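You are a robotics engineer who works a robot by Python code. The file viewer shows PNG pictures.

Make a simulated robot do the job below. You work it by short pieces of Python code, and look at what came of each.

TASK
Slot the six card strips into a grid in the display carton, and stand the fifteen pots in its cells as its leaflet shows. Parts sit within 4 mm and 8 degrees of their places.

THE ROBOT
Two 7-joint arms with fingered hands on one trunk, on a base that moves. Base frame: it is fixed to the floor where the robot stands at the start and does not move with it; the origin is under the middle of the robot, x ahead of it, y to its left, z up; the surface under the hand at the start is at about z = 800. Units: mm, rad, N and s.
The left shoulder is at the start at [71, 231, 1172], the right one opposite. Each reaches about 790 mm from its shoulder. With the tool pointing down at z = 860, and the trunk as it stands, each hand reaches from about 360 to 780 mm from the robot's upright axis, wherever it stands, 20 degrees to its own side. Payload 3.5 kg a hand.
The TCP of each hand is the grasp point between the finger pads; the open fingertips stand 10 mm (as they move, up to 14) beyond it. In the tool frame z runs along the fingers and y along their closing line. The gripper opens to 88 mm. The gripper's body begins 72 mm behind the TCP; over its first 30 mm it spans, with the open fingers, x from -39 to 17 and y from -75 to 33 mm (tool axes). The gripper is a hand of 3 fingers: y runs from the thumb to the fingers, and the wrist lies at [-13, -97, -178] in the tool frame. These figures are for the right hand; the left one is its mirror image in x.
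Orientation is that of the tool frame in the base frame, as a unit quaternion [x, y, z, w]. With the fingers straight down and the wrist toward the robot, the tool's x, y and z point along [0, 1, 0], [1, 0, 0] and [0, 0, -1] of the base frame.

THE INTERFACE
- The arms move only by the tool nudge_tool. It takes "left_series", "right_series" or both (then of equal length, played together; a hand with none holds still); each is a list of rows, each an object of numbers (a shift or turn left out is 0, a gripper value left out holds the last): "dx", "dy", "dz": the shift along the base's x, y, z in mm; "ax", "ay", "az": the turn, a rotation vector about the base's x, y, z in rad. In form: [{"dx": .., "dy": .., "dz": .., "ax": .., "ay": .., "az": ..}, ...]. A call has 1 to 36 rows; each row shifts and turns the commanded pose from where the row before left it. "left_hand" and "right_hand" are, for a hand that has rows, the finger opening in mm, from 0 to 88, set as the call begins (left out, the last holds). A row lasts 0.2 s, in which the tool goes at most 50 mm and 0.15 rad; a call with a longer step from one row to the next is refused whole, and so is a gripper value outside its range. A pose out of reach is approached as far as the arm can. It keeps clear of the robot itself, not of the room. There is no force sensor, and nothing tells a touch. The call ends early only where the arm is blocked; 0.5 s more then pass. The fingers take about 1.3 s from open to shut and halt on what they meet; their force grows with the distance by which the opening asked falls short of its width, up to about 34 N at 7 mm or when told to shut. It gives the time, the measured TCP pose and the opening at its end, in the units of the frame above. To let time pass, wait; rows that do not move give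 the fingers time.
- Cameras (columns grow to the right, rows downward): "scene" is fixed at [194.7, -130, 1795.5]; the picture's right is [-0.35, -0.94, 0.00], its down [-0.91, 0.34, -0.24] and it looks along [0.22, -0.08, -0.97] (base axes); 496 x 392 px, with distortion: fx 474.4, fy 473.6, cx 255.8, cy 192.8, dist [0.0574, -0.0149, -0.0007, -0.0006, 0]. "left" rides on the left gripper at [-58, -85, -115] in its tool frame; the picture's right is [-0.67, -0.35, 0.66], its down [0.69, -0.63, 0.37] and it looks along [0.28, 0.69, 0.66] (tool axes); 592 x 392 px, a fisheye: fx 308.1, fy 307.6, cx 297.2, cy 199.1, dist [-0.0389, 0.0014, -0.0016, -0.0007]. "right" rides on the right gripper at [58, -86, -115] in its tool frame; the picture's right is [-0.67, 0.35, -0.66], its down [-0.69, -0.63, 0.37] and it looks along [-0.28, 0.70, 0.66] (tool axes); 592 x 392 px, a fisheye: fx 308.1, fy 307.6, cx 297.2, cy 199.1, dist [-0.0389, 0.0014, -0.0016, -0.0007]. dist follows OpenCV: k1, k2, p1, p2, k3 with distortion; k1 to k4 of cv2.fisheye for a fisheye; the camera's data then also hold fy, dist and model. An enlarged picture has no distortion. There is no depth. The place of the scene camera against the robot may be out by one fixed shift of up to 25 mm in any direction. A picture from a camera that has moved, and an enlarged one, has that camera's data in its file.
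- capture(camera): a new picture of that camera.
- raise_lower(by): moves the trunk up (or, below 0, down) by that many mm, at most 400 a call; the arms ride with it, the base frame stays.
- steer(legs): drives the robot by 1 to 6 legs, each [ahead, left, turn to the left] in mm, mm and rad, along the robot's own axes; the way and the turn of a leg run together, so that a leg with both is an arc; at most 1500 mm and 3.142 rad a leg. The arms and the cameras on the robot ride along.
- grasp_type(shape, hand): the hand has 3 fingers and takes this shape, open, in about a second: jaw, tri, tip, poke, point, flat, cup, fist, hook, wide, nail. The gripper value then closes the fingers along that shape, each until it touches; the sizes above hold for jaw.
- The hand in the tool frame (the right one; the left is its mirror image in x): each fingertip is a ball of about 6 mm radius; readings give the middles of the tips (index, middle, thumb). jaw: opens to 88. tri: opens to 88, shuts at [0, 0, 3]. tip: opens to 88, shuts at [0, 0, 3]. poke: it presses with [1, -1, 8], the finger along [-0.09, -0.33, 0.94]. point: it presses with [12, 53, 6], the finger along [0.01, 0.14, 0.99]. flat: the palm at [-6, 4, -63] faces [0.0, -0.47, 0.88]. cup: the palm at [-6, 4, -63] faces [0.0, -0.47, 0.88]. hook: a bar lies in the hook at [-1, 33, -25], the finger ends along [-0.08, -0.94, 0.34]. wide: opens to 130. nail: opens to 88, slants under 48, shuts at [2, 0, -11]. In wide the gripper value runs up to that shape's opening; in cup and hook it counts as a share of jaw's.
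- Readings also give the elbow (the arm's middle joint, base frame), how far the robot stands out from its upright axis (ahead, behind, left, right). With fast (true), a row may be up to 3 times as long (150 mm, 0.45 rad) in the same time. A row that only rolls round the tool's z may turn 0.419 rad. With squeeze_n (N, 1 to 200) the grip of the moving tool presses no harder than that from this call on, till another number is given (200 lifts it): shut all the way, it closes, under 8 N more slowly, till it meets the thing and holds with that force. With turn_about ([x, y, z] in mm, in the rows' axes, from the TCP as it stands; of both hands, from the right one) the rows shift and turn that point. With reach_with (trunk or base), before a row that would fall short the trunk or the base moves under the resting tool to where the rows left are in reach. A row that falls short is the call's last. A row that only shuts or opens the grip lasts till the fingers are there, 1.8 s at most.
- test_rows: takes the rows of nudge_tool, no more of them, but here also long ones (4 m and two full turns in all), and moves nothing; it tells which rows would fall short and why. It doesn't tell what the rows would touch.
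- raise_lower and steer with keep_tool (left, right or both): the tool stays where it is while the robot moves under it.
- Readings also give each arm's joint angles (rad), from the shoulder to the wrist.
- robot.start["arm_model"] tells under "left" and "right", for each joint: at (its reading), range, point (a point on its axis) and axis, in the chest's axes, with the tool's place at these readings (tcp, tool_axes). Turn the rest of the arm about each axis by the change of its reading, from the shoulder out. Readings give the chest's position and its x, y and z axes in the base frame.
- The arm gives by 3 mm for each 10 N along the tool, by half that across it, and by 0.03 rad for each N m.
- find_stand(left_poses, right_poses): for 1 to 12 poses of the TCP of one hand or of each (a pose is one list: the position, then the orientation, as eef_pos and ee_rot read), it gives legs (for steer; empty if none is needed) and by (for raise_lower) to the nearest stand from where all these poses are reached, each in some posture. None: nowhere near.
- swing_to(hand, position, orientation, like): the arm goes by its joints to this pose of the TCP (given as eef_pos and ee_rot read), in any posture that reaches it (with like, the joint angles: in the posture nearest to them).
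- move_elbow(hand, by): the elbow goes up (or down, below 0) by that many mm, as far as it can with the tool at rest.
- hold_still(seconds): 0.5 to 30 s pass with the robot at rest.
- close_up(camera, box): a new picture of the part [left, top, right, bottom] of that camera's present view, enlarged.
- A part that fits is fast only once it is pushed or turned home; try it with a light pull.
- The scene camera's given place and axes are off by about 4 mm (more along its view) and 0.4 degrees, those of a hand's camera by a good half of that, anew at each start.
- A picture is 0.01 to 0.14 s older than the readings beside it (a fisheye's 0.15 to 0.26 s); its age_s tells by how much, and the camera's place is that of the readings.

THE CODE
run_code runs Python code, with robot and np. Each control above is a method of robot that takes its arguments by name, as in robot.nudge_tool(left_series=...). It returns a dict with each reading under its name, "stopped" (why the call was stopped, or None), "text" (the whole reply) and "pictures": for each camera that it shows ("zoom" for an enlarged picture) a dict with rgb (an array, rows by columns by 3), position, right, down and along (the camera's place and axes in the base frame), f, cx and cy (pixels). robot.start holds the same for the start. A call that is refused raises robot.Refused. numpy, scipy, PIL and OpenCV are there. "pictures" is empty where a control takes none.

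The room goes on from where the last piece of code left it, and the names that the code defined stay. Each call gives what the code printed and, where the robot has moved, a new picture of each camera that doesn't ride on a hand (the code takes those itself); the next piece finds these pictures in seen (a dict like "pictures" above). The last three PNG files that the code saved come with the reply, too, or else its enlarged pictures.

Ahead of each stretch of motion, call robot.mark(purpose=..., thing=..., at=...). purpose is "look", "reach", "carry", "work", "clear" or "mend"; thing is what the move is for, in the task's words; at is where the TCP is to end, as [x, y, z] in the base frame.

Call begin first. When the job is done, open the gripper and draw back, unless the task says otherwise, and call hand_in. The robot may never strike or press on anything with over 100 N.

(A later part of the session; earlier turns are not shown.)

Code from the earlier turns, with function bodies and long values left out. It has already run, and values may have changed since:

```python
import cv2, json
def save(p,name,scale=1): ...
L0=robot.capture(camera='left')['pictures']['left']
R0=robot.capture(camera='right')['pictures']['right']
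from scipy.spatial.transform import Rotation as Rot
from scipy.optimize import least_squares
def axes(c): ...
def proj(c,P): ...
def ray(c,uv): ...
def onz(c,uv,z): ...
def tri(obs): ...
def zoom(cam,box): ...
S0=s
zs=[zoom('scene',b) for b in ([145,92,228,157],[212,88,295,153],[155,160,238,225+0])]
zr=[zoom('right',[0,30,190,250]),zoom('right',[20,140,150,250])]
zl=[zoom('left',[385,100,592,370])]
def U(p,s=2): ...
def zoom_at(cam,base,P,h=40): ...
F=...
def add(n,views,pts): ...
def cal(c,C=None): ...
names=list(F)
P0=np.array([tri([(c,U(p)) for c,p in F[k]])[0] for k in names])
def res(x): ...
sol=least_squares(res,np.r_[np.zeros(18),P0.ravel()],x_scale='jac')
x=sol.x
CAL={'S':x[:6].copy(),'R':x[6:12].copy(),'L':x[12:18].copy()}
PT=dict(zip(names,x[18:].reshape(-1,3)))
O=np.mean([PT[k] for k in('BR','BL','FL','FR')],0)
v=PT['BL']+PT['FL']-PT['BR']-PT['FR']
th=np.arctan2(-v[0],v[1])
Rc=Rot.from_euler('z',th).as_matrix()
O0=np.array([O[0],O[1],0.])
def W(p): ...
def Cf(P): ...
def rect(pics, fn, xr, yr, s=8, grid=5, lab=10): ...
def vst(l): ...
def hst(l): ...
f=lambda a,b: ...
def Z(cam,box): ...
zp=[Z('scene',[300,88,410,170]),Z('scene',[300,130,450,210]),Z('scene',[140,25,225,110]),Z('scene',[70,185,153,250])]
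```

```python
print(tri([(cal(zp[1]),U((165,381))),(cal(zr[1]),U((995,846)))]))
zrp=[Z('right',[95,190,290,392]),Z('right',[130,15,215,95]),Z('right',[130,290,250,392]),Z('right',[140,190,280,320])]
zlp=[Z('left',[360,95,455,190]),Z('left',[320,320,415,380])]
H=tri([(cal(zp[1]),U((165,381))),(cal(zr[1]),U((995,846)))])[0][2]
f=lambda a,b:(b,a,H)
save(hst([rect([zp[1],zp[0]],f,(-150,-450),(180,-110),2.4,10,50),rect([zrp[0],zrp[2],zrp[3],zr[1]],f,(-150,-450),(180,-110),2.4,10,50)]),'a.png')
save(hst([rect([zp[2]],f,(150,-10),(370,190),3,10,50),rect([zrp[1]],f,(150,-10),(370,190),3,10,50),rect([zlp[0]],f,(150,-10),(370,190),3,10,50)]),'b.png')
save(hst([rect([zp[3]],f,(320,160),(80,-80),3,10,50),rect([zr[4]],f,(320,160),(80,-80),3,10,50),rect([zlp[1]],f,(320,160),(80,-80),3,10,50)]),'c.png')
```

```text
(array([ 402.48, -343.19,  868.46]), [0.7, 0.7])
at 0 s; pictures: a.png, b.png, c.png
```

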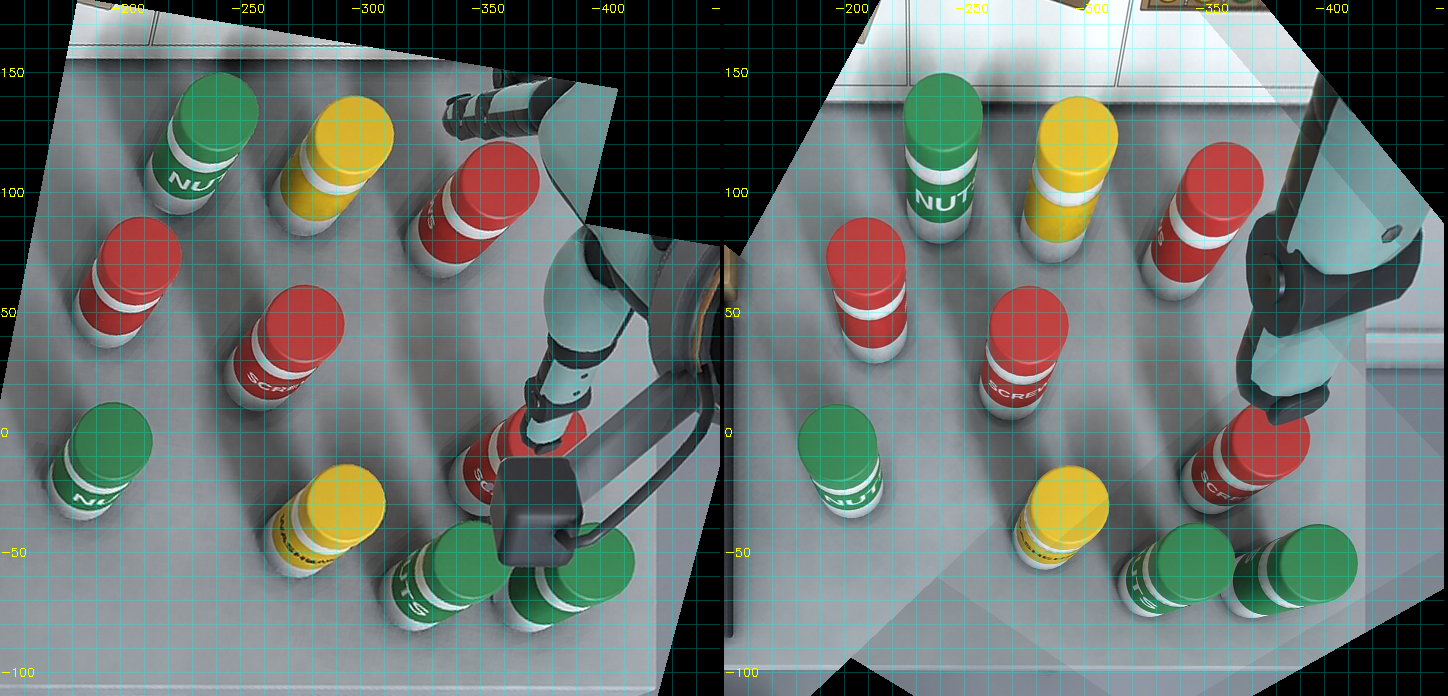

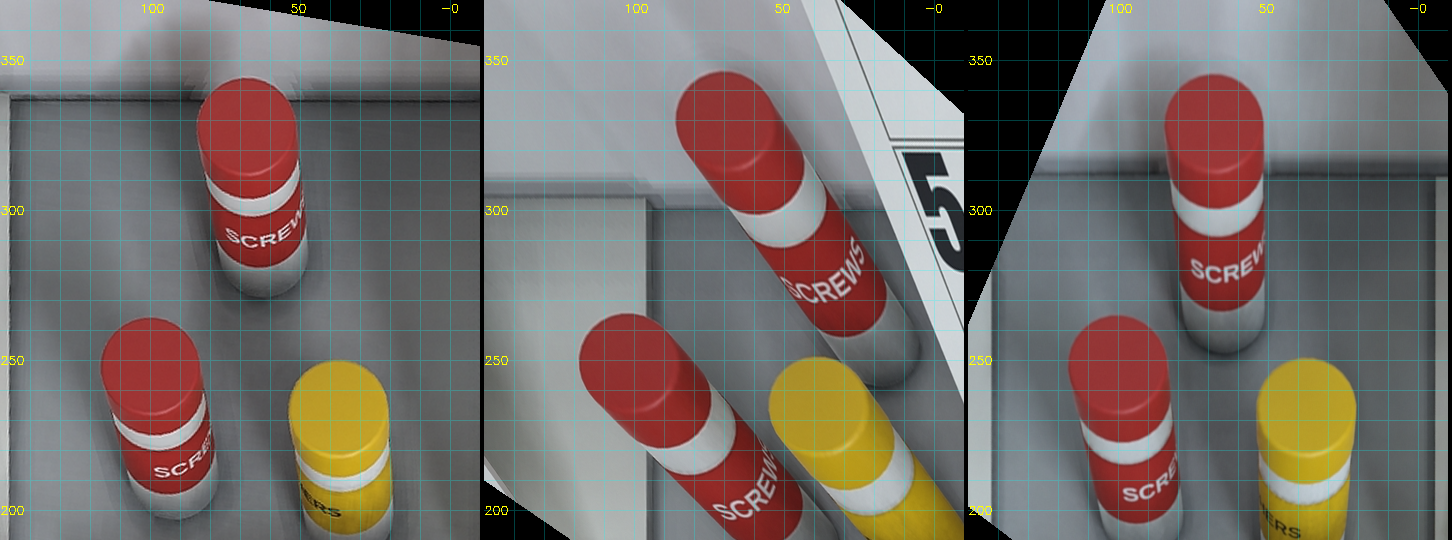

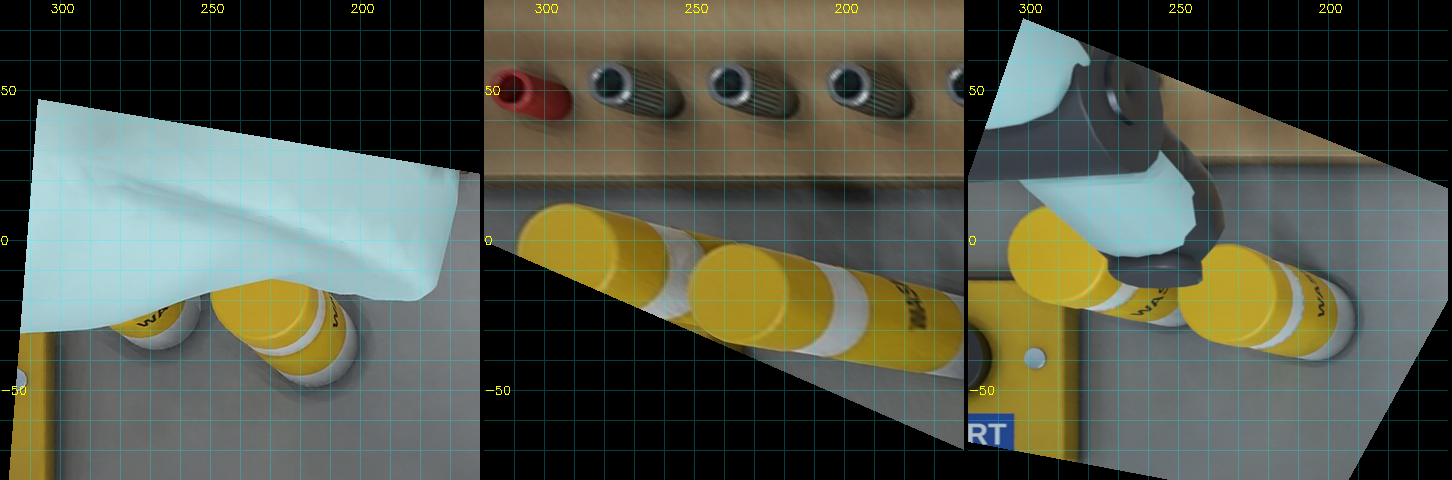

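```python
for n,o in {'potTL':[(zr[0],U((1028,647))),(L0,U((715,10)))],'anchTR':[(zr[0],U((896,441))),(L0,U((533,158)))],'anchBR':[(zr[0],U((649,712))),(L0,U((776,430)))],
  'five':[(zr[0],U((883,803))),(L0,U((881,183))),(zp[2],U((866,298)))],'wall':[(zp[2],U((65,168))),(zr[4],U((1122,983)))]}.items():
    P,e=tri([(cal(c),p) for c,p in o]); print(n,P,Cf(P),e)
print('cam',Cf(cal(S0)['position']))
print('leaflet foot',Cf(onz(cal(zp[0]),[U((0,107)),U((680,2))],800)))
from scipy.ndimage import map_coordinates, gaussian_filter1d
def samp(c,P):
    uv=proj(cal(c),P); h,w=c['rgb'].shape[:2]
    ok=(uv[:,0]>2)&(uv[:,0]<w-3)&(uv[:,1]>2)&(uv[:,1]<h-3)
    return np.stack([map_coordinates(c['rgb'][...,k].astype(float),[uv[:,1],uv[:,0]],order=1) for k in range(3)],-1),ok
def lid_edge(c,uvc,H,R=16.5,span=75,rng=4):
    # points of the lid's far outline in picture c, as pixels
    cam=Cf(cal(c)['position']); a0=np.arctan2(uvc[1]-cam[1],uvc[0]-cam[0])
    ref,_=samp(c,W([[uvc[0],uvc[1],H]])); ref=ref[0]
    out=[]; rr=np.arange(R-rng,R+rng,0.1)
    for a in a0+np.radians(np.arange(-span,span+1,5)):
        P=np.c_[uvc[0]+rr*np.cos(a),uvc[1]+rr*np.sin(a),np.full(len(rr),H)]
        v,ok=samp(c,W(P))
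        if not ok.all(): continue
        if np.linalg.norm(v[0]-ref)>45: continue
        g=np.linalg.norm(gaussian_filter1d(v,2,axis=0,order=1),axis=1); i=g.argmax()
        if 3<i<len(rr)-4 and np.linalg.norm(v[-1]-v[0])>40: out.append(proj(cal(c),W(P[i]))[0])
    return np.array(out)
def lid_fit(c,uvc,H,R=16.5):
    uvc=np.array(uvc,float)
    for it in range(2):
        e=lid_edge(c,uvc,H,R)
        if len(e)<10: return None
        p=Cf(onz(cal(c),e,H))[:,:2]
        s=least_squares(lambda x:np.linalg.norm(p-x,axis=1)-R,uvc,loss='soft_l1',f_scale=.2); uvc=s.x
    s2=least_squares(lambda x:np.linalg.norm(p-x[:2],axis=1)-x[2],np.r_[uvc,R],loss='soft_l1',f_scale=.2)
    return uvc,len(e),np.std(s.fun),s2.x[2]
POT={'g1':(-4,-197),'r1':(73,-209),'g2':(133,-241),'y1':(124,-297),'r2':(105,-358),'r3':(45,-277),'y2':(-30,-294),'r4':(-3,-377),'g3':(-54,-346),'g4':(-54,-397),
     'r5':(247,100),'y3':(234,37),'r6':(328,68),'y4':(-18,234),'y5':(-5,291)}
for k,p in POT.items():
    o=[]
    for c in zp+zrp+zlp+[zr[1],zr[4]]:
        r=lid_fit(c,p,869.)
        if r: o.append((c,r))
    print(k,[(c['cam'],r[0],r[1],round(r[2],2),round(r[3],1)) for c,r in o])
```

```text
potTL [ 771.33 -232.52 1063.37] [ 335.76  -16.93 1063.37] [1.33, 1.33]
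anchTR [ 809.83  -61.09 1064.87] [ 340.39  158.71 1064.87] [0.19, 0.19]
anchBR [664.46 -31.01 803.44] [191.94 160.11 803.44] [0.89, 0.89]
five [ 682.06 -229.9   913.2 ] [247.66 -31.62 913.2 ] [0.85, 0.78, 0.65]
wall [847.86 -69.65 802.05] [379.35 157.66 802.05] [0.0, 0.0]
cam [-249.05  -12.56 1783.24]
leaflet foot [[ 185.63 -189.18  800.  ]
 [ 185.26 -361.46  800.  ]]
g1 [('S', array([  -4.19, -197.04]), 31, np.float64(0.06), np.float64(16.5)), ('S', array([  -4.12, -197.07]), 31, np.float64(0.09), np.float64(16.6)), ('R', array([  -4.93, -197.16]), 31, np.float64(0.06), np.float64(16.5)), ('R', array([  -4.87, -197.18]), 31, np.float64(0.06), np.float64(16.6))]
r1 [('S', array([  73.08, -209.01]), 31, np.float64(0.13), np.float64(16.5)), ('S', array([  73.19, -208.96]), 31, np.float64(0.16), np.float64(16.5)), ('R', array([  72.43, -208.91]), 31, np.float64(0.11), np.float64(16.3)), ('R', array([  72.57, -209.06]), 31, np.float64(0.06), np.float64(16.4))]
g2 [('S', array([ 132.89, -241.16]), 31, np.float64(0.12), np.float64(16.4)), ('R', array([ 132.53, -240.93]), 31, np.float64(0.59), np.float64(16.9)), ('R', array([ 132.64, -241.11]), 31, np.float64(0.74), np.float64(16.4))]
y1 [('S', array([ 123.28, -297.5 ]), 31, np.float64(0.13), np.float64(16.4)), ('R', array([ 123.24, -297.38]), 30, np.float64(1.33), np.float64(16.1)), ('R', array([ 123.11, -297.55]), 29, np.float64(0.69), np.float64(16.5))]
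r2 [('S', array([ 105.76, -358.3 ]), 31, np.float64(1.27), np.float64(17.7)), ('R', array([ 103.83, -357.95]), 31, np.float64(0.12), np.float64(16.4)), ('R', array([ 104.02, -358.25]), 31, np.float64(0.07), np.float64(16.3))]
r3 [('S', array([  44.69, -276.86]), 31, np.float64(0.07), np.float64(16.5)), ('S', array([  44.77, -276.87]), 31, np.float64(0.11), np.float64(16.5)), ('R', array([  44.02, -276.84]), 31, np.float64(0.09), np.float64(16.4)), ('R', array([  44.1 , -277.03]), 31, np.float64(0.06), np.float64(16.4))]
y2 [('S', array([ -29.96, -294.  ]), 31, np.float64(0.12), np.float64(16.5)), ('R', array([ -30.76, -293.9 ]), 31, np.float64(0.14), np.float64(16.5)), ('R', array([ -30.66, -293.9 ]), 31, np.float64(0.06), np.float64(16.5)), ('R', array([ -30.63, -294.02]), 22, np.float64(0.05), np.float64(16.6))]
r4 [('R', array([  -3.16, -377.44]), 18, np.float64(1.11), np.float64(14.8)), ('R', array([  -3.18, -377.44]), 18, np.float64(1.15), np.float64(14.7))]
g3 [('S', array([ -53.  , -347.71]), 19, np.float64(1.69), np.float64(24.8)), ('R', array([ -54.37, -346.51]), 31, np.float64(0.54), np.float64(16.5)), ('R', array([ -54.29, -346.52]), 31, np.float64(0.5), np.float64(16.5))]
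g4 [('S', array([ -54.27, -397.87]), 24, np.float64(0.71), np.float64(16.3)), ('R', array([ -54.93, -397.35]), 31, np.float64(0.08), np.float64(16.5)), ('R', array([ -54.91, -397.32]), 31, np.float64(0.05), np.float64(16.4))]
r5 [('S', array([247.25,  99.88]), 31, np.float64(0.07), np.float64(16.4)), ('R', array([248.5 , 101.32]), 31, np.float64(0.11), np.float64(16.3)), ('L', array([247.78, 100.09]), 31, np.float64(0.08), np.float64(16.3)), ('R', array([248.56, 101.49]), 31, np.float64(0.54), np.float64(16.3))]
y3 [('S', array([233.12,  37.23]), 31, np.float64(0.09), np.float64(16.5)), ('R', array([234.05,  38.17]), 31, np.float64(0.63), np.float64(16.4)), ('L', array([233.63,  37.15]), 31, np.float64(0.05), np.float64(16.4)), ('R', array([234.07,  38.68]), 31, np.float64(0.54), np.float64(16.3))]
r6 [('S', array([327.12,  67.85]), 31, np.float64(0.59), np.float64(16.8)), ('R', array([328.98,  69.22]), 31, np.float64(0.14), np.float64(16.1)), ('L', array([328.04,  68.  ]), 31, np.float64(0.09), np.float64(16.2)), ('R', array([328.88,  69.53]), 15, np.float64(0.71), np.float64(17.0))]
y4 [('L', array([-18.34, 233.08]), 24, np.float64(0.88), np.float64(16.6)), ('R', array([-18.02, 234.75]), 23, np.float64(0.46), np.float64(16.1))]
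y5 [('L', array([ -4.84, 289.9 ]), 23, np.float64(0.61), np.float64(16.0)), ('R', array([ -4.67, 291.62]), 17, np.float64(0.19), np.float64(16.6))]
at 0 s; pictures: none, as the robot has not moved
```

```python
f=lambda a,b:(b,a,845.2)
save(vst([rect([zs[0],zs[1]],f,(145,-145),(185,85),4.5),rect([zr[3],zr[2]],f,(145,-145),(185,85),4.5),rect([zl[2],zl[1]],f,(145,-145),(185,85),4.5)]),'a.png')
R_DOWN=np.array([[0,1,0],[1,0,0],[0,0,-1]],float).T
def RY(deg,tilt=0.):  # tool rotation: yaw against the carton, optional lean about the tool's x
    return Rot.from_euler('z',th+np.radians(deg))*Rot.from_matrix(R_DOWN)*Rot.from_euler('x',np.radians(tilt))
last=robot.start
def pose(h,r=None):
    r=r or last; return np.array(r[h+'_eef_pos'],float),Rot.from_quat(r[h+'_ee_rot'])
CMD={h:pose(h) for h in('left','right')}
def plan(start,wps,v=42,w=0.13,rnd=25,vend=None,acc=14):
    # wps: list of (pos,rot[,speed]); rounded corners, eased speed; returns list of (pos,rot)
    P=[start[0]]+[np.array(x[0],float) for x in wps]; Rs=[start[1]]+[x[1] for x in wps]
    sp=[(x[2] if len(x)>2 else v) for x in wps]
    pts=[];rv=[];vs=[]
    for i in range(len(wps)):
        d=np.linalg.norm(P[i+1]-P[i]); dr=(Rs[i+1]*Rs[i].inv()).as_rotvec(); n=max(2,int(max(d,np.linalg.norm(dr)*v/w)*2))
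        for t in np.arange(n)/n: pts.append(P[i]+t*(P[i+1]-P[i])); rv.append((Rot.from_rotvec(dr*t)*Rs[i]*Rs[0].inv()).as_rotvec()); vs.append(sp[i])
    pts.append(P[-1]); rv.append((Rs[-1]*Rs[0].inv()).as_rotvec()); vs.append(sp[-1])
    X=np.c_[pts,rv]; vs=np.array(vs,float); k=int(rnd*2)
    if len(wps)>1 and k>0:
        Y=X.copy(); N=len(X); cs=np.vstack([np.zeros(6),np.cumsum(X,0)])
        for i in range(N):
            m=min(k,i,N-1-i); Y[i]=(cs[i+m+1]-cs[i-m])/(2*m+1)
        X=Y
    ds=np.maximum(np.linalg.norm(np.diff(X[:,:3],axis=0),axis=1),np.linalg.norm(np.diff(X[:,3:],axis=0),axis=1)*v/w)+1e-9
    vv=vs.copy(); vv[0]=min(vv[0],acc*.6); vv[-1]=min(vv[-1],vend or acc*.5)
    for i in range(1,len(vv)): vv[i]=min(vv[i],np.sqrt(vv[i-1]**2+2*acc*ds[i-1]))
    for i in range(len(vv)-2,-1,-1): vv[i]=min(vv[i],np.sqrt(vv[i+1]**2+2*acc*ds[i]))
    T=np.r_[0,np.cumsum(ds/((vv[1:]+vv[:-1])/2))]; n=max(1,int(np.ceil(T[-1])))
    tt=np.linspace(0,T[-1],n+1)[1:]; Xs=np.stack([np.interp(tt,T,X[:,j]) for j in range(6)],1)
    return [(x[:3],Rot.from_rotvec(x[3:])*Rs[0]) for x in Xs]
def rows_of(start,seq):
    rows=[];p,R=start
    for q,S in seq:
        d=q-p; a=(S*R.inv()).as_rotvec(); rows.append(dict(zip(('dx','dy','dz','ax','ay','az'),map(float,np.r_[d,a])))); p,R=q,S
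    return rows
def report(h):
    p,R=pose(h); cp,cR=CMD[h]
    print(h,'at',Cf(p),'off',(p-cp)@Rc,'rot off deg',np.degrees((R*cR.inv()).as_rotvec())@Rc,'gap',last[h+'_finger_gap'],'t',last['clock'])
def go(h,wps,grip=None,pad=0,sq=None,quiet=False,**kw):
    global last
    seq=plan(CMD[h],wps,**kw) if wps else []
    rows=rows_of(CMD[h],seq)+[{'dx':0.}]*pad
    a={h+'_series':rows}
    if grip is not None: a[h+'_hand']=grip
    if sq is not None: a['squeeze_n']=sq
    last=robot.nudge_tool(**a)
    if seq: CMD[h]=seq[-1]
    if last['stopped']: print('STOPPED',last['stopped'],last['text'])
    if not quiet: print(len(rows),'rows',end=' '); report(h)
    return last
def test(h,wps,start=None):
    st=start or CMD[h]; r=robot.test_rows(**{h+'_series':rows_of(CMD[h],[(np.array(x[0],float),x[1]) for x in wps])}); return r['text']
print(test('right',[(W([171.7,0,880]),RY(0)),(W([171.7,0,838]),RY(0)),(W([171.7,0,900]),RY(0)),(W([-22,0,900]),RY(0)),(W([-22,0,838]),RY(0)),(W([-22,0,900]),RY(0)),
  (W([99,-68,838]),RY(0)),(W([99,-68,900]),RY(0)),(W([0,66,900]),RY(90)),(W([0,66,838]),RY(90)),(W([0,-66,838]),RY(90))]))
```

```text
every row is in reach
right fingertips at the last pose, as now bent (base frame): [[436.0, -166.0, 837.0], [450.0, -167.0, 836.0], [422.0, -264.0, 838.0]]
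at 0 s; pictures: scene, a.png
```

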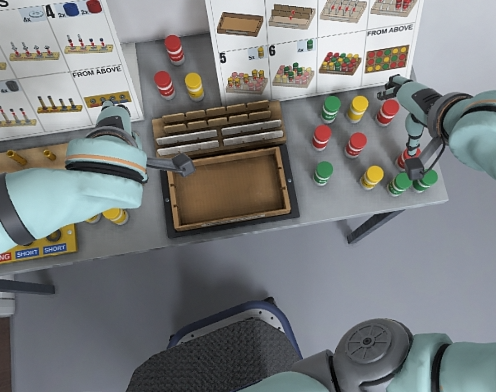

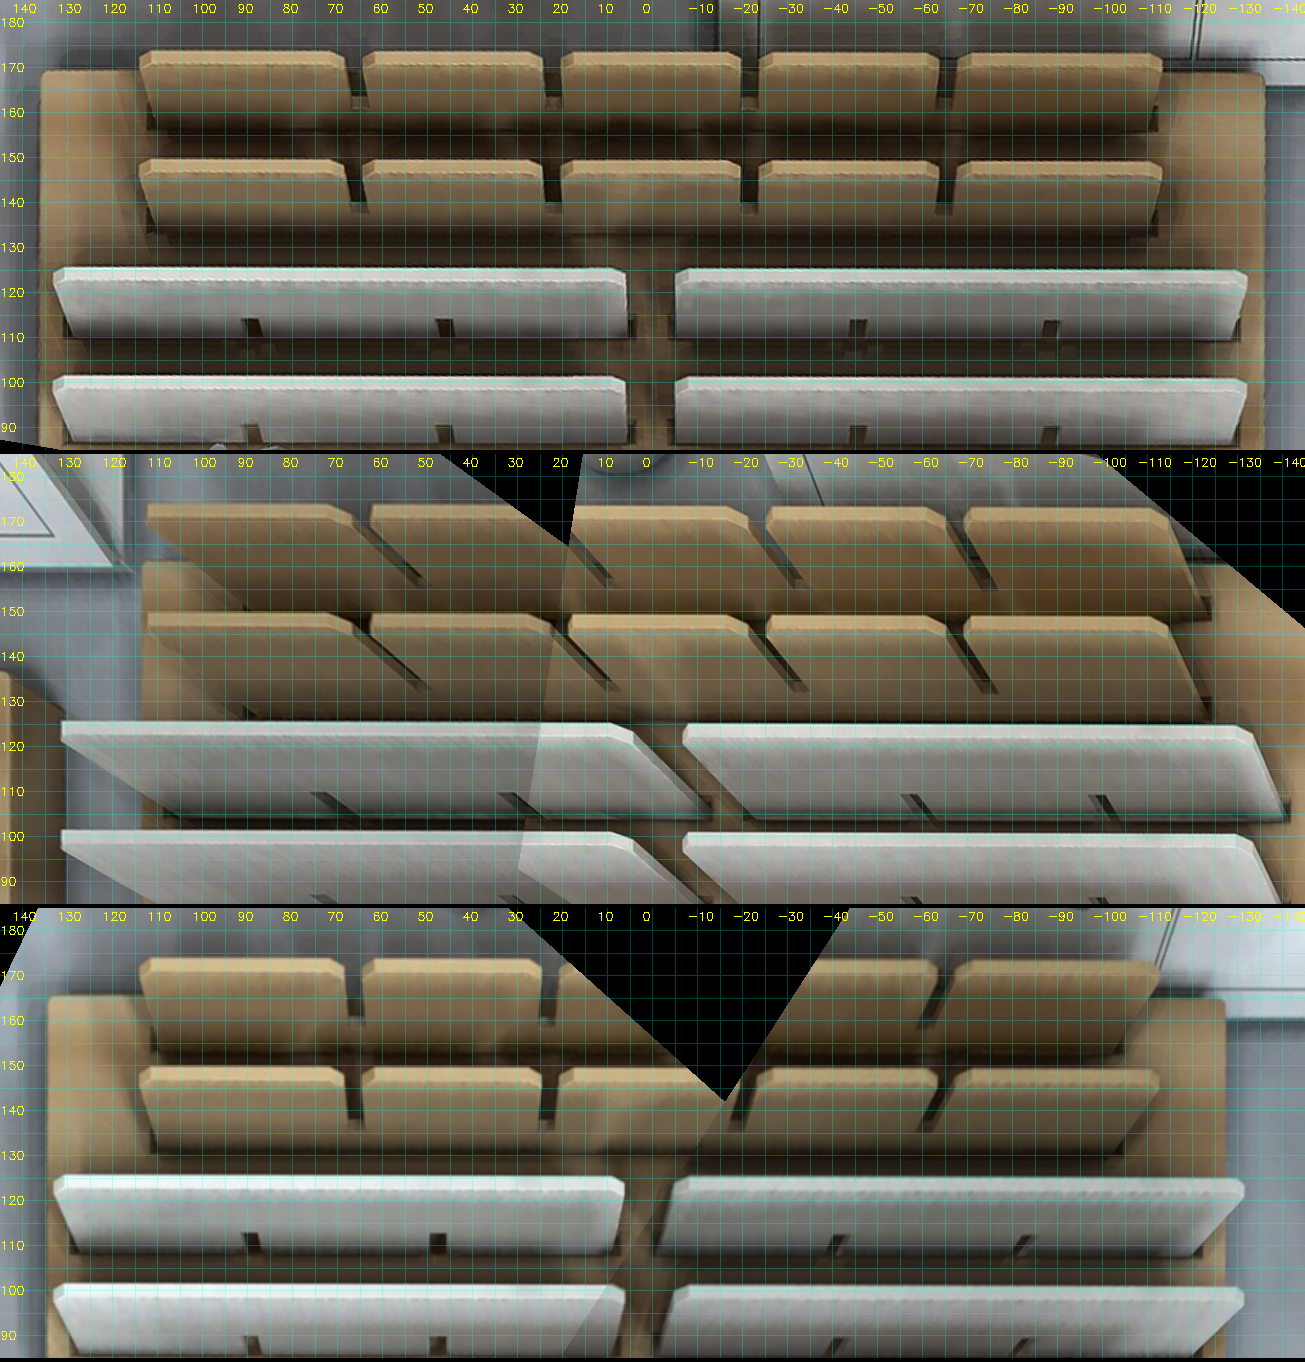

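```python
tgt=W([172.3,1.5,862])
robot.mark(purpose='reach',thing='rear long card strip',at=list(W([172.3,1.5,838])))
go('right',[(W([165,-8,915]),RY(0)),(tgt,RY(0),25)],grip=14)
print(last['text'])
def cap(cam):
    p=robot.capture(camera=cam)['pictures'][cam]; p['cam']={'scene':'S','left':'L','right':'R'}[cam]; return p
def ZA(cam,base,P,h=40):
    u,v=proj(cal(base),P)[0]; Wd,Ht=(496,392) if cam=='scene' else (592,392)
    return Z(cam,[max(0,u-h),max(0,v-h),min(Wd,u+h),min(Ht,v+h)])
R1=cap('right'); save(R1,'a.png',2)
L1=cap('left'); save(L1,'b.png',2)
z=ZA('right',R1,pose('right')[0],60); save(z,'c.png',2)
```

```text
13 rows right at [170.43   1.57 864.2 ] off [-1.87  0.07  2.2 ] rot off deg [ 0.1  -0.23  0.27] gap 12.9 t 4.3
clock: 4.3
left_eef_pos: [466.8, -32.5, 1139.4]
left_ee_rot: [0.707, 0.707, 0.001, -0.001]
left_finger_gap: 87.7
left_shape: jaw
left_fingertips: [[-5.4, 49.1, 2.5], [8.6, 50.7, 2.5], [0.2, -50.4, 1.8]]
left_joint angles: [2.276, 0.703, -1.52, 1.785, 2.023, -1.67, 2.094]
left_elbow: [316.1, 263.2, 1347.3]
right_eef_pos: [612.7, -182.4, 864.2]
right_ee_rot: [0.771, 0.637, 0.002, 0.001]
right_finger_gap: 12.9
right_shape: jaw
right_fingertips: [[4.7, 12.5, 2.4], [-9.1, 13.1, 3.5], [0.7, -13.3, 3.1]]
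right_joint angles: [1.066, 0.759, -0.892, 1.562, 1.061, -1.599, 1.606]
right_elbow: [313.1, -380.2, 1038.8]
right joints allow a turn about the tool's z of: [1.222, -1.92]
trunk travel left (down, up): [-225.0, 230.0]
robot x, y, heading: [0.2, 2.2, 0.004]
stands out: [658.0, 230.0, 317.0, 456.0]
chest position: [16.6, -0.4, 1148.3]
chest axes: [[0.9897, 0.0001, -0.143], [0.0, 1.0, 0.0007], [0.143, -0.0007, 0.9897]]
at 4 s; pictures: scene, a.png, b.png, c.png
```

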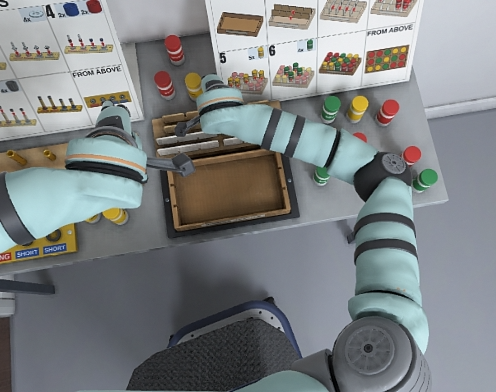

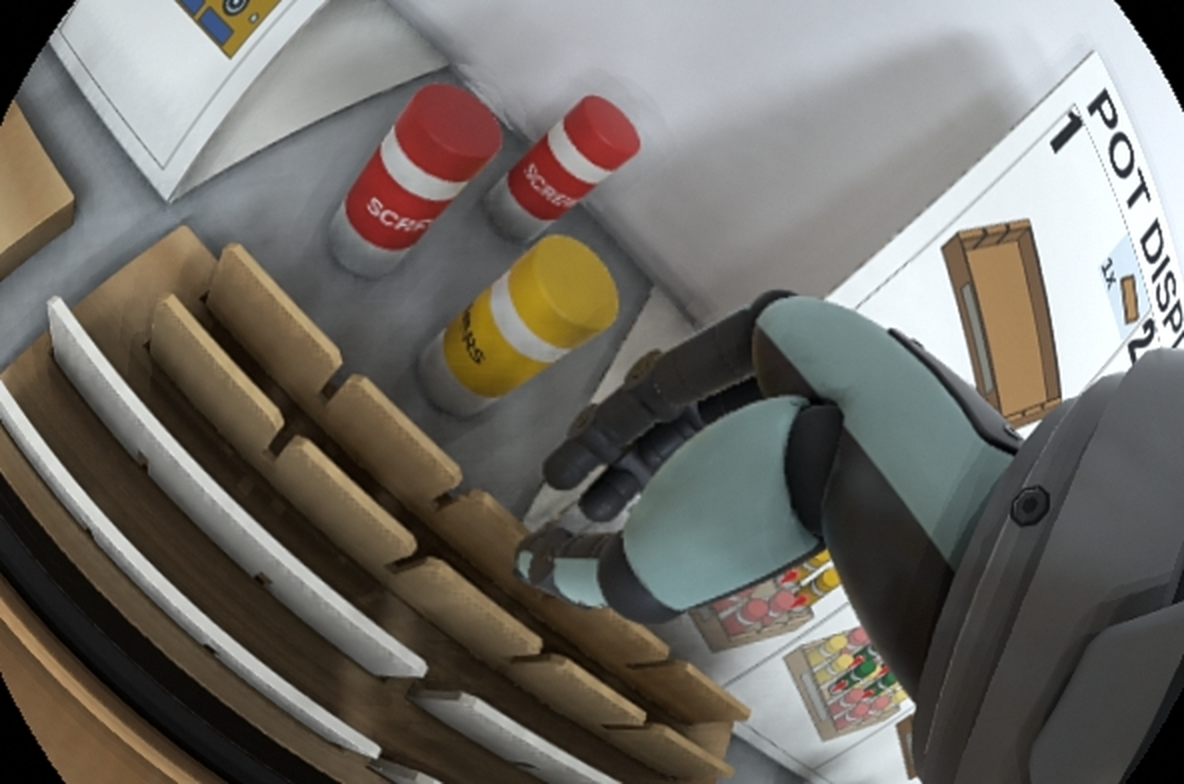

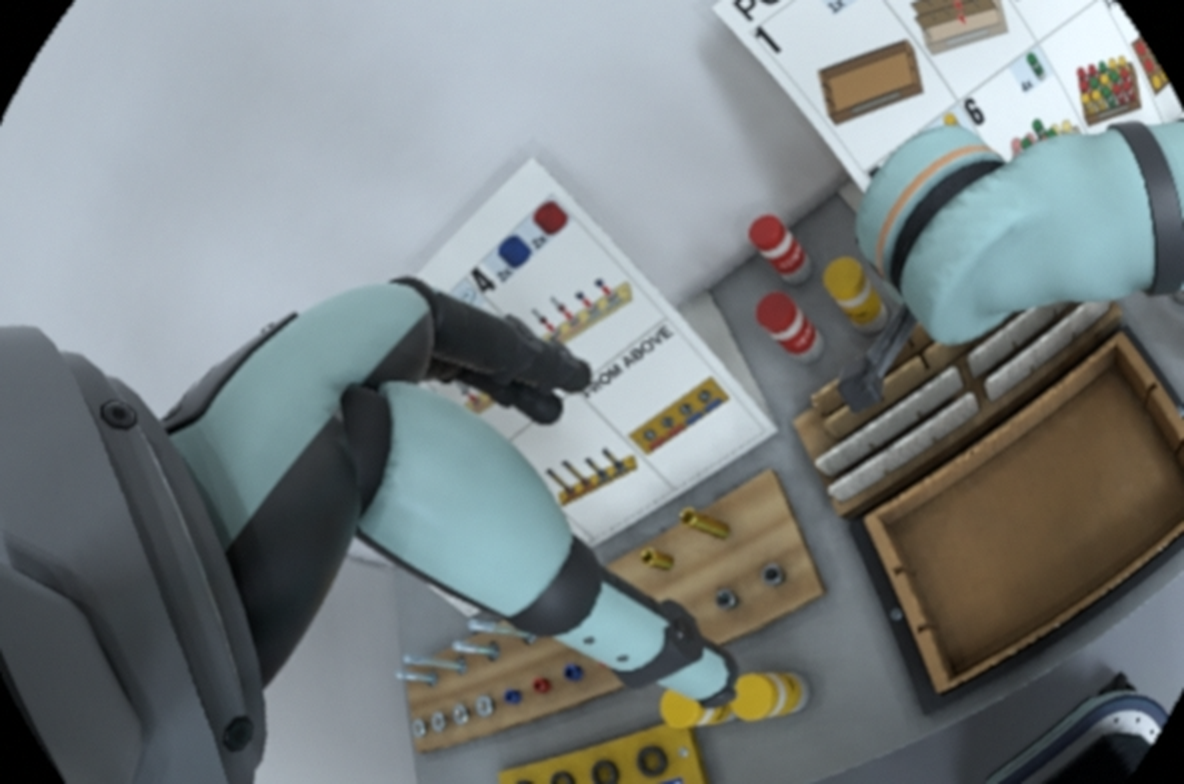

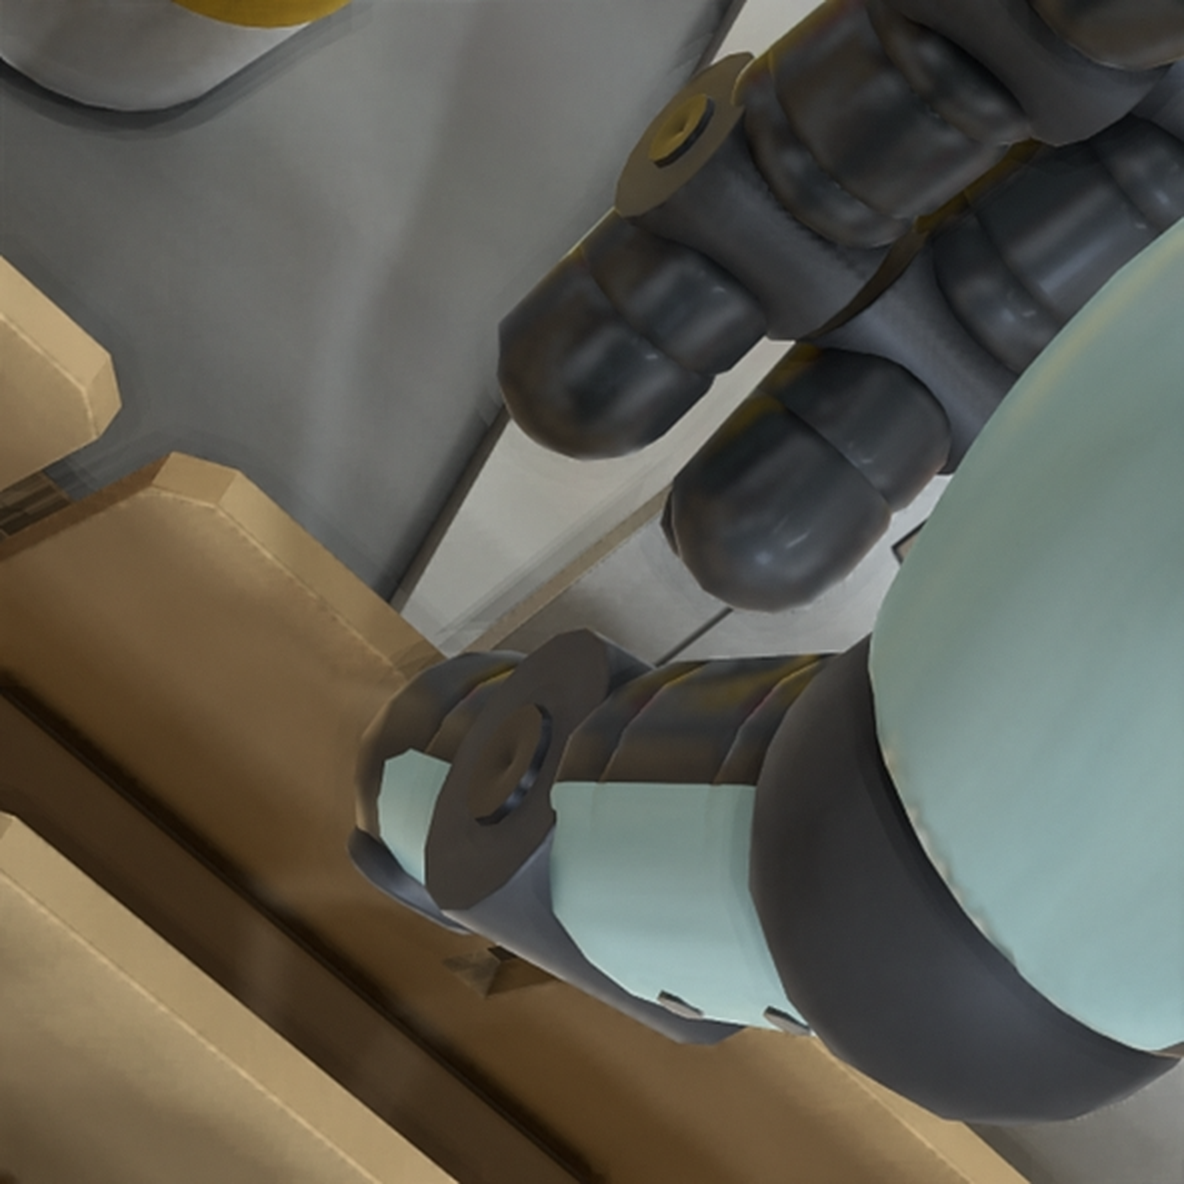

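```python
r=robot.capture(camera='right'); print(r.keys()); print(r.get('right_eef_pos'),r.get('clock'))
near1=[ZA('right',R1,W([150,85,840]),70),ZA('right',R1,W([150,20,840]),70),ZA('right',R1,W([150,-70,840]),70)]
f=lambda a,b:(b,a,845.2)
save(rect(near1,f,(145,-145),(185,85),4.5),'a.png')
f=lambda a,b:(170.5,a,b)
save(rect(near1,f,(145,-145),(870,805),4.5),'b.png')
p,R=pose('right'); print((R1['position']-p)@R.as_matrix(), axes(R1)@R.as_matrix())
p,R=pose('right',robot.start); print((R0['position']-p)@R.as_matrix(), axes(R0)@R.as_matrix())
```

```text
dict_keys(['stopped', 'text', 'taken', 'pictures'])
None None
[  58.39  -85.24 -115.54] [[-0.67  0.35 -0.65]
 [-0.68 -0.63  0.36]
 [-0.29  0.69  0.66]]
[  57.42  -86.42 -114.29] [[-0.67  0.35 -0.66]
 [-0.69 -0.63  0.37]
 [-0.29  0.7   0.66]]
at 4 s; pictures: a.png, b.png
```

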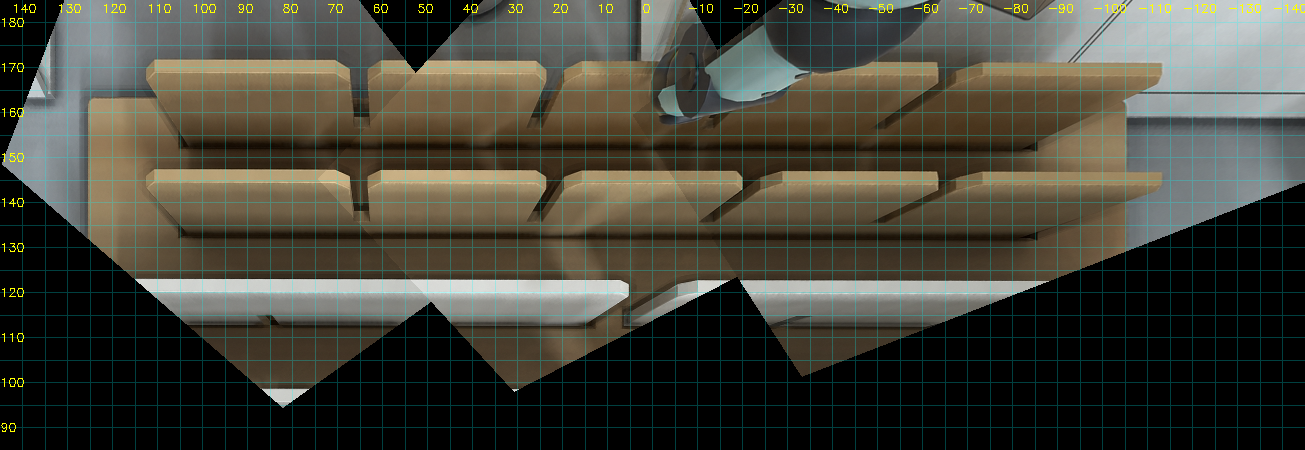

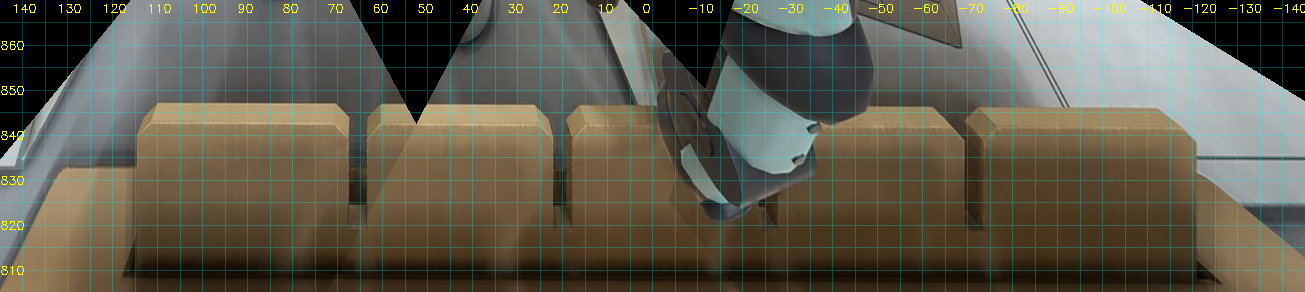

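```python
DIM=dict(t=3.0,Ll=113.8,Lw=63.6,p=44.,sw=2.0,h=42.,d=21.)
def strip_edges(kind,D,side=-1,zlow=-30,bottom=False):
    # strip frame: x = normal, y = along, z up from the top edge; side = sign of the face toward the camera
    t=D['t']/2; n=side*t; E=[]
    if kind=='long':
        L=D['Ll']; sl=[k*D['p'] for k in(-1.5,-.5,.5,1.5)]
        b=[-L]+[x for s_ in sl for x in(s_-D['sw'],s_+D['sw'])]+[L]
        for a0,a1 in zip(b[::2],b[1::2]):
            m=(a0+a1)/2
            for q0,q1 in((a0+4.5,m),(m,a1-4.5)):
                E.append(((n,q0,0),(n,q1,0),'tf')); E.append(((-n,q0,0),(-n,q1,0),'tb'))
        for a in b[1:-1]: E.append(((n,a,-5),(n,a,-D['d']+5),'v'))
        for a in (-L,L): E.append(((n,a,-5),(n,a,zlow),'e'))
    else:
        L=D['Lw']; q=np.linspace(-L+4.5,L-4.5,7)
        for q0,q1 in zip(q[:-1],q[1:]): E.append(((n,q0,0),(n,q1,0),'tf')); E.append(((-n,q0,0),(-n,q1,0),'tb'))
        for a in (-L,L): E.append(((n,a,-5),(n,a,zlow),'e'))
        for s_ in(-.5*D['p'],.5*D['p']):
            for a in(s_-D['sw']+.1,s_+D['sw']-.1): E.append(((n,a,-D['d']-2),(n,a,zlow),'v'))
    if bottom:
        q=np.linspace(-L+6,L-6,9) if kind=='long' else None
        segs=list(zip(q[:-1],q[1:])) if kind=='long' else [(-L+6,-28),(-16,16),(28,L-6)]
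        for q0,q1 in segs: E.append(((n,q0,-D['h']),(n,q1,-D['h']),'b'))
    return np.array([e[0] for e in E],float),np.array([e[1] for e in E],float),[e[2] for e in E]
def measure(c,cc,A,B,wmm=1.2,minstr=2.0):
    # c picture, cc its calibrated data; A,B ends of edges (base). returns index, pixel, normal, px per mm
    out=[]; h,w=c['rgb'].shape[:2]; img=c.setdefault('_f',c['rgb'].astype(np.float32))
    for i,(a,b) in enumerate(zip(A,B)):
        P=a+np.linspace(0,1,15)[:,None]*(b-a)
        if (((P-cc['position'])@axes(cc)[2])<5).any(): continue
        uv=proj(cc,P); d=uv[-1]-uv[0]; ln=np.linalg.norm(d)
        if ln<4: continue
        nrm=np.array([-d[1],d[0]])/ln; m=P[7]; rd=m-cc['position']; e=np.cross(rd,b-a); e/=np.linalg.norm(e)
        k=abs((proj(cc,m+e)[0]-uv[7])@nrm); ww=max(wmm*k,2.); s_=np.linspace(-ww*1.4,ww*1.4,57)
        G=uv[:,None,:]+s_[None,:,None]*nrm
        if G[...,0].min()<1 or G[...,1].min()<1 or G[...,0].max()>w-2 or G[...,1].max()>h-2: continue
        v=cv2.remap(img,G[...,0].astype(np.float32),G[...,1].astype(np.float32),cv2.INTER_LINEAR)
        pr=np.median(v,0); st=s_[1]-s_[0]
        g=np.linalg.norm(gaussian_filter1d(pr,max(0.7,0.12*k)/st,axis=0,order=1,mode='nearest'),axis=1)/st
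        j=8+g[8:-8].argmax()
        if g[j]<g[j-1] or g[j]<g[j+1] or g[j]<minstr: continue
        o=s_[j]+st*0.5*(g[j-1]-g[j+1])/(g[j-1]-2*g[j]+g[j+1]-1e-9)
        out.append((i,uv[7]+o*nrm,nrm,k))
    return out
def xf(p,X): return X@Rot.from_rotvec(p[3:6]).as_matrix().T+p[:3]
def corr(c,p,ctr):
    # picture data with a rigid correction of the camera about the point ctr (base axes)
    Rm=Rot.from_rotvec(p[3:6]).as_matrix(); d=dict(c); d['position']=(c['position']-ctr)@Rm.T+ctr+p[:3]
    d['right'],d['down'],d['along']=axes(c)@Rm.T; return d
def rack_model(D,skip=()):
    A=[];B=[];T=[]
    for nm,kind,u,v in (('L2','long',72,0),('L1','long',48,0),('W2L','w',24,69),('W2R','w',24,-69),('W1L','w',0,69),('W1R','w',0,-69)):
        if nm in skip: continue
        a,b,t=strip_edges(kind,D); o=np.array([u*D.get('rp',24)/24,v*D.get('wo',69)/69,0]); A.append(a+o);B.append(b+o);T+=[nm+x for x in t]
    return np.vstack(A),np.vstack(B),T
def fit_obj(pics,A,B,p0,free=(0,1,2,3,4,5),ws=(2.,1.2,.8,.6),prior=None,verbose=True):
    # p0: pose (carton frame) of the object; returns pose
    p=np.array(p0,float); cc=[c if c.get('done') else cal(c) for c in pics]; M=(A+B)/2; fr=list(free)
    for w_ in ws:
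        ms=[measure(c,k,W(xf(p,A)),W(xf(p,B)),w_) for c,k in zip(pics,cc)]
        def rs(x):
            q=p.copy(); q[fr]=x; r=[]
            for k,m in zip(cc,ms):
                if not m: continue
                uv=proj(k,W(xf(q,M[[e[0] for e in m]]))); r.append(np.sum((uv-np.array([e[1] for e in m]))*np.array([e[2] for e in m]),1)/np.array([e[3] for e in m]))
            if prior is not None: r.append(((q-p0)/prior*0.15)[fr])
            return np.concatenate(r)
        s_=least_squares(rs,p[fr],loss='cauchy',f_scale=max(.12,w_/5),x_scale=np.array([1,1,1,.01,.01,.01])[fr]); p[fr]=s_.x
    if verbose: print('fit',p[:3],'deg',np.degrees(p[3:]),'n',len(s_.fun),'med',round(float(np.median(np.abs(s_.fun))),3))
    return p
def overlay(c,A,B,s=2,col=(255,0,255)):
    cc=c if c.get('done') else cal(c); im=cv2.resize(c['rgb'],None,fx=s,fy=s,interpolation=cv2.INTER_CUBIC)
    for a,b in zip(A,B):
        P=a+np.linspace(0,1,5)[:,None]*(b-a)
        if (((P-cc['position'])@axes(cc)[2])<5).any(): continue
        uv=(proj(cc,P)+.5)*s-.5; cv2.polylines(im,[np.round(uv*16).astype(np.int32)],False,col,1,cv2.LINE_AA,4)
    return im
A,B,T=rack_model(DIM)
pr0=np.array([100,.5,845.2,0,0,0])
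pS=fit_obj(zs[:2],A,B,pr0,ws=(1,.8,.6)); pR=fit_obj(zr[2:4],A,B,pr0,ws=(1,.8,.6)); pL=fit_obj(zl[1:3],A,B,pr0,ws=(1,.8,.6))
pall=fit_obj(zs[:2]+zr[2:4]+zl[1:3],A,B,pr0,ws=(1,.8,.6))
pN=fit_obj(near1,A,B,[98.2,.3,843.9,0,0,0],ws=(1.4,1,.8,.6))
save(overlay(near1[0],W(xf(pN,A)),W(xf(pN,B))),'a.png'); save(overlay(near1[2],W(xf(pN,A)),W(xf(pN,B))),'b.png')
```

```text
fit [ 98.94   0.53 847.48] deg [ 0.02  0.   -0.14] n 143 med 0.029
fit [ 98.76  -0.46 846.54] deg [ 0.16 -0.22 -0.12] n 138 med 0.043
fit [ 99.04   0.67 846.74] deg [ 0.06 -0.14 -0.14] n 122 med 0.074
fit [ 99.86   0.4  844.85] deg [ 0.32 -0.43 -0.02] n 402 med 0.072
fit [ 96.93  -0.71 846.32] deg [ 0.2  -0.29 -0.08] n 82 med 0.027
at 4 s; pictures: a.png, b.png
```

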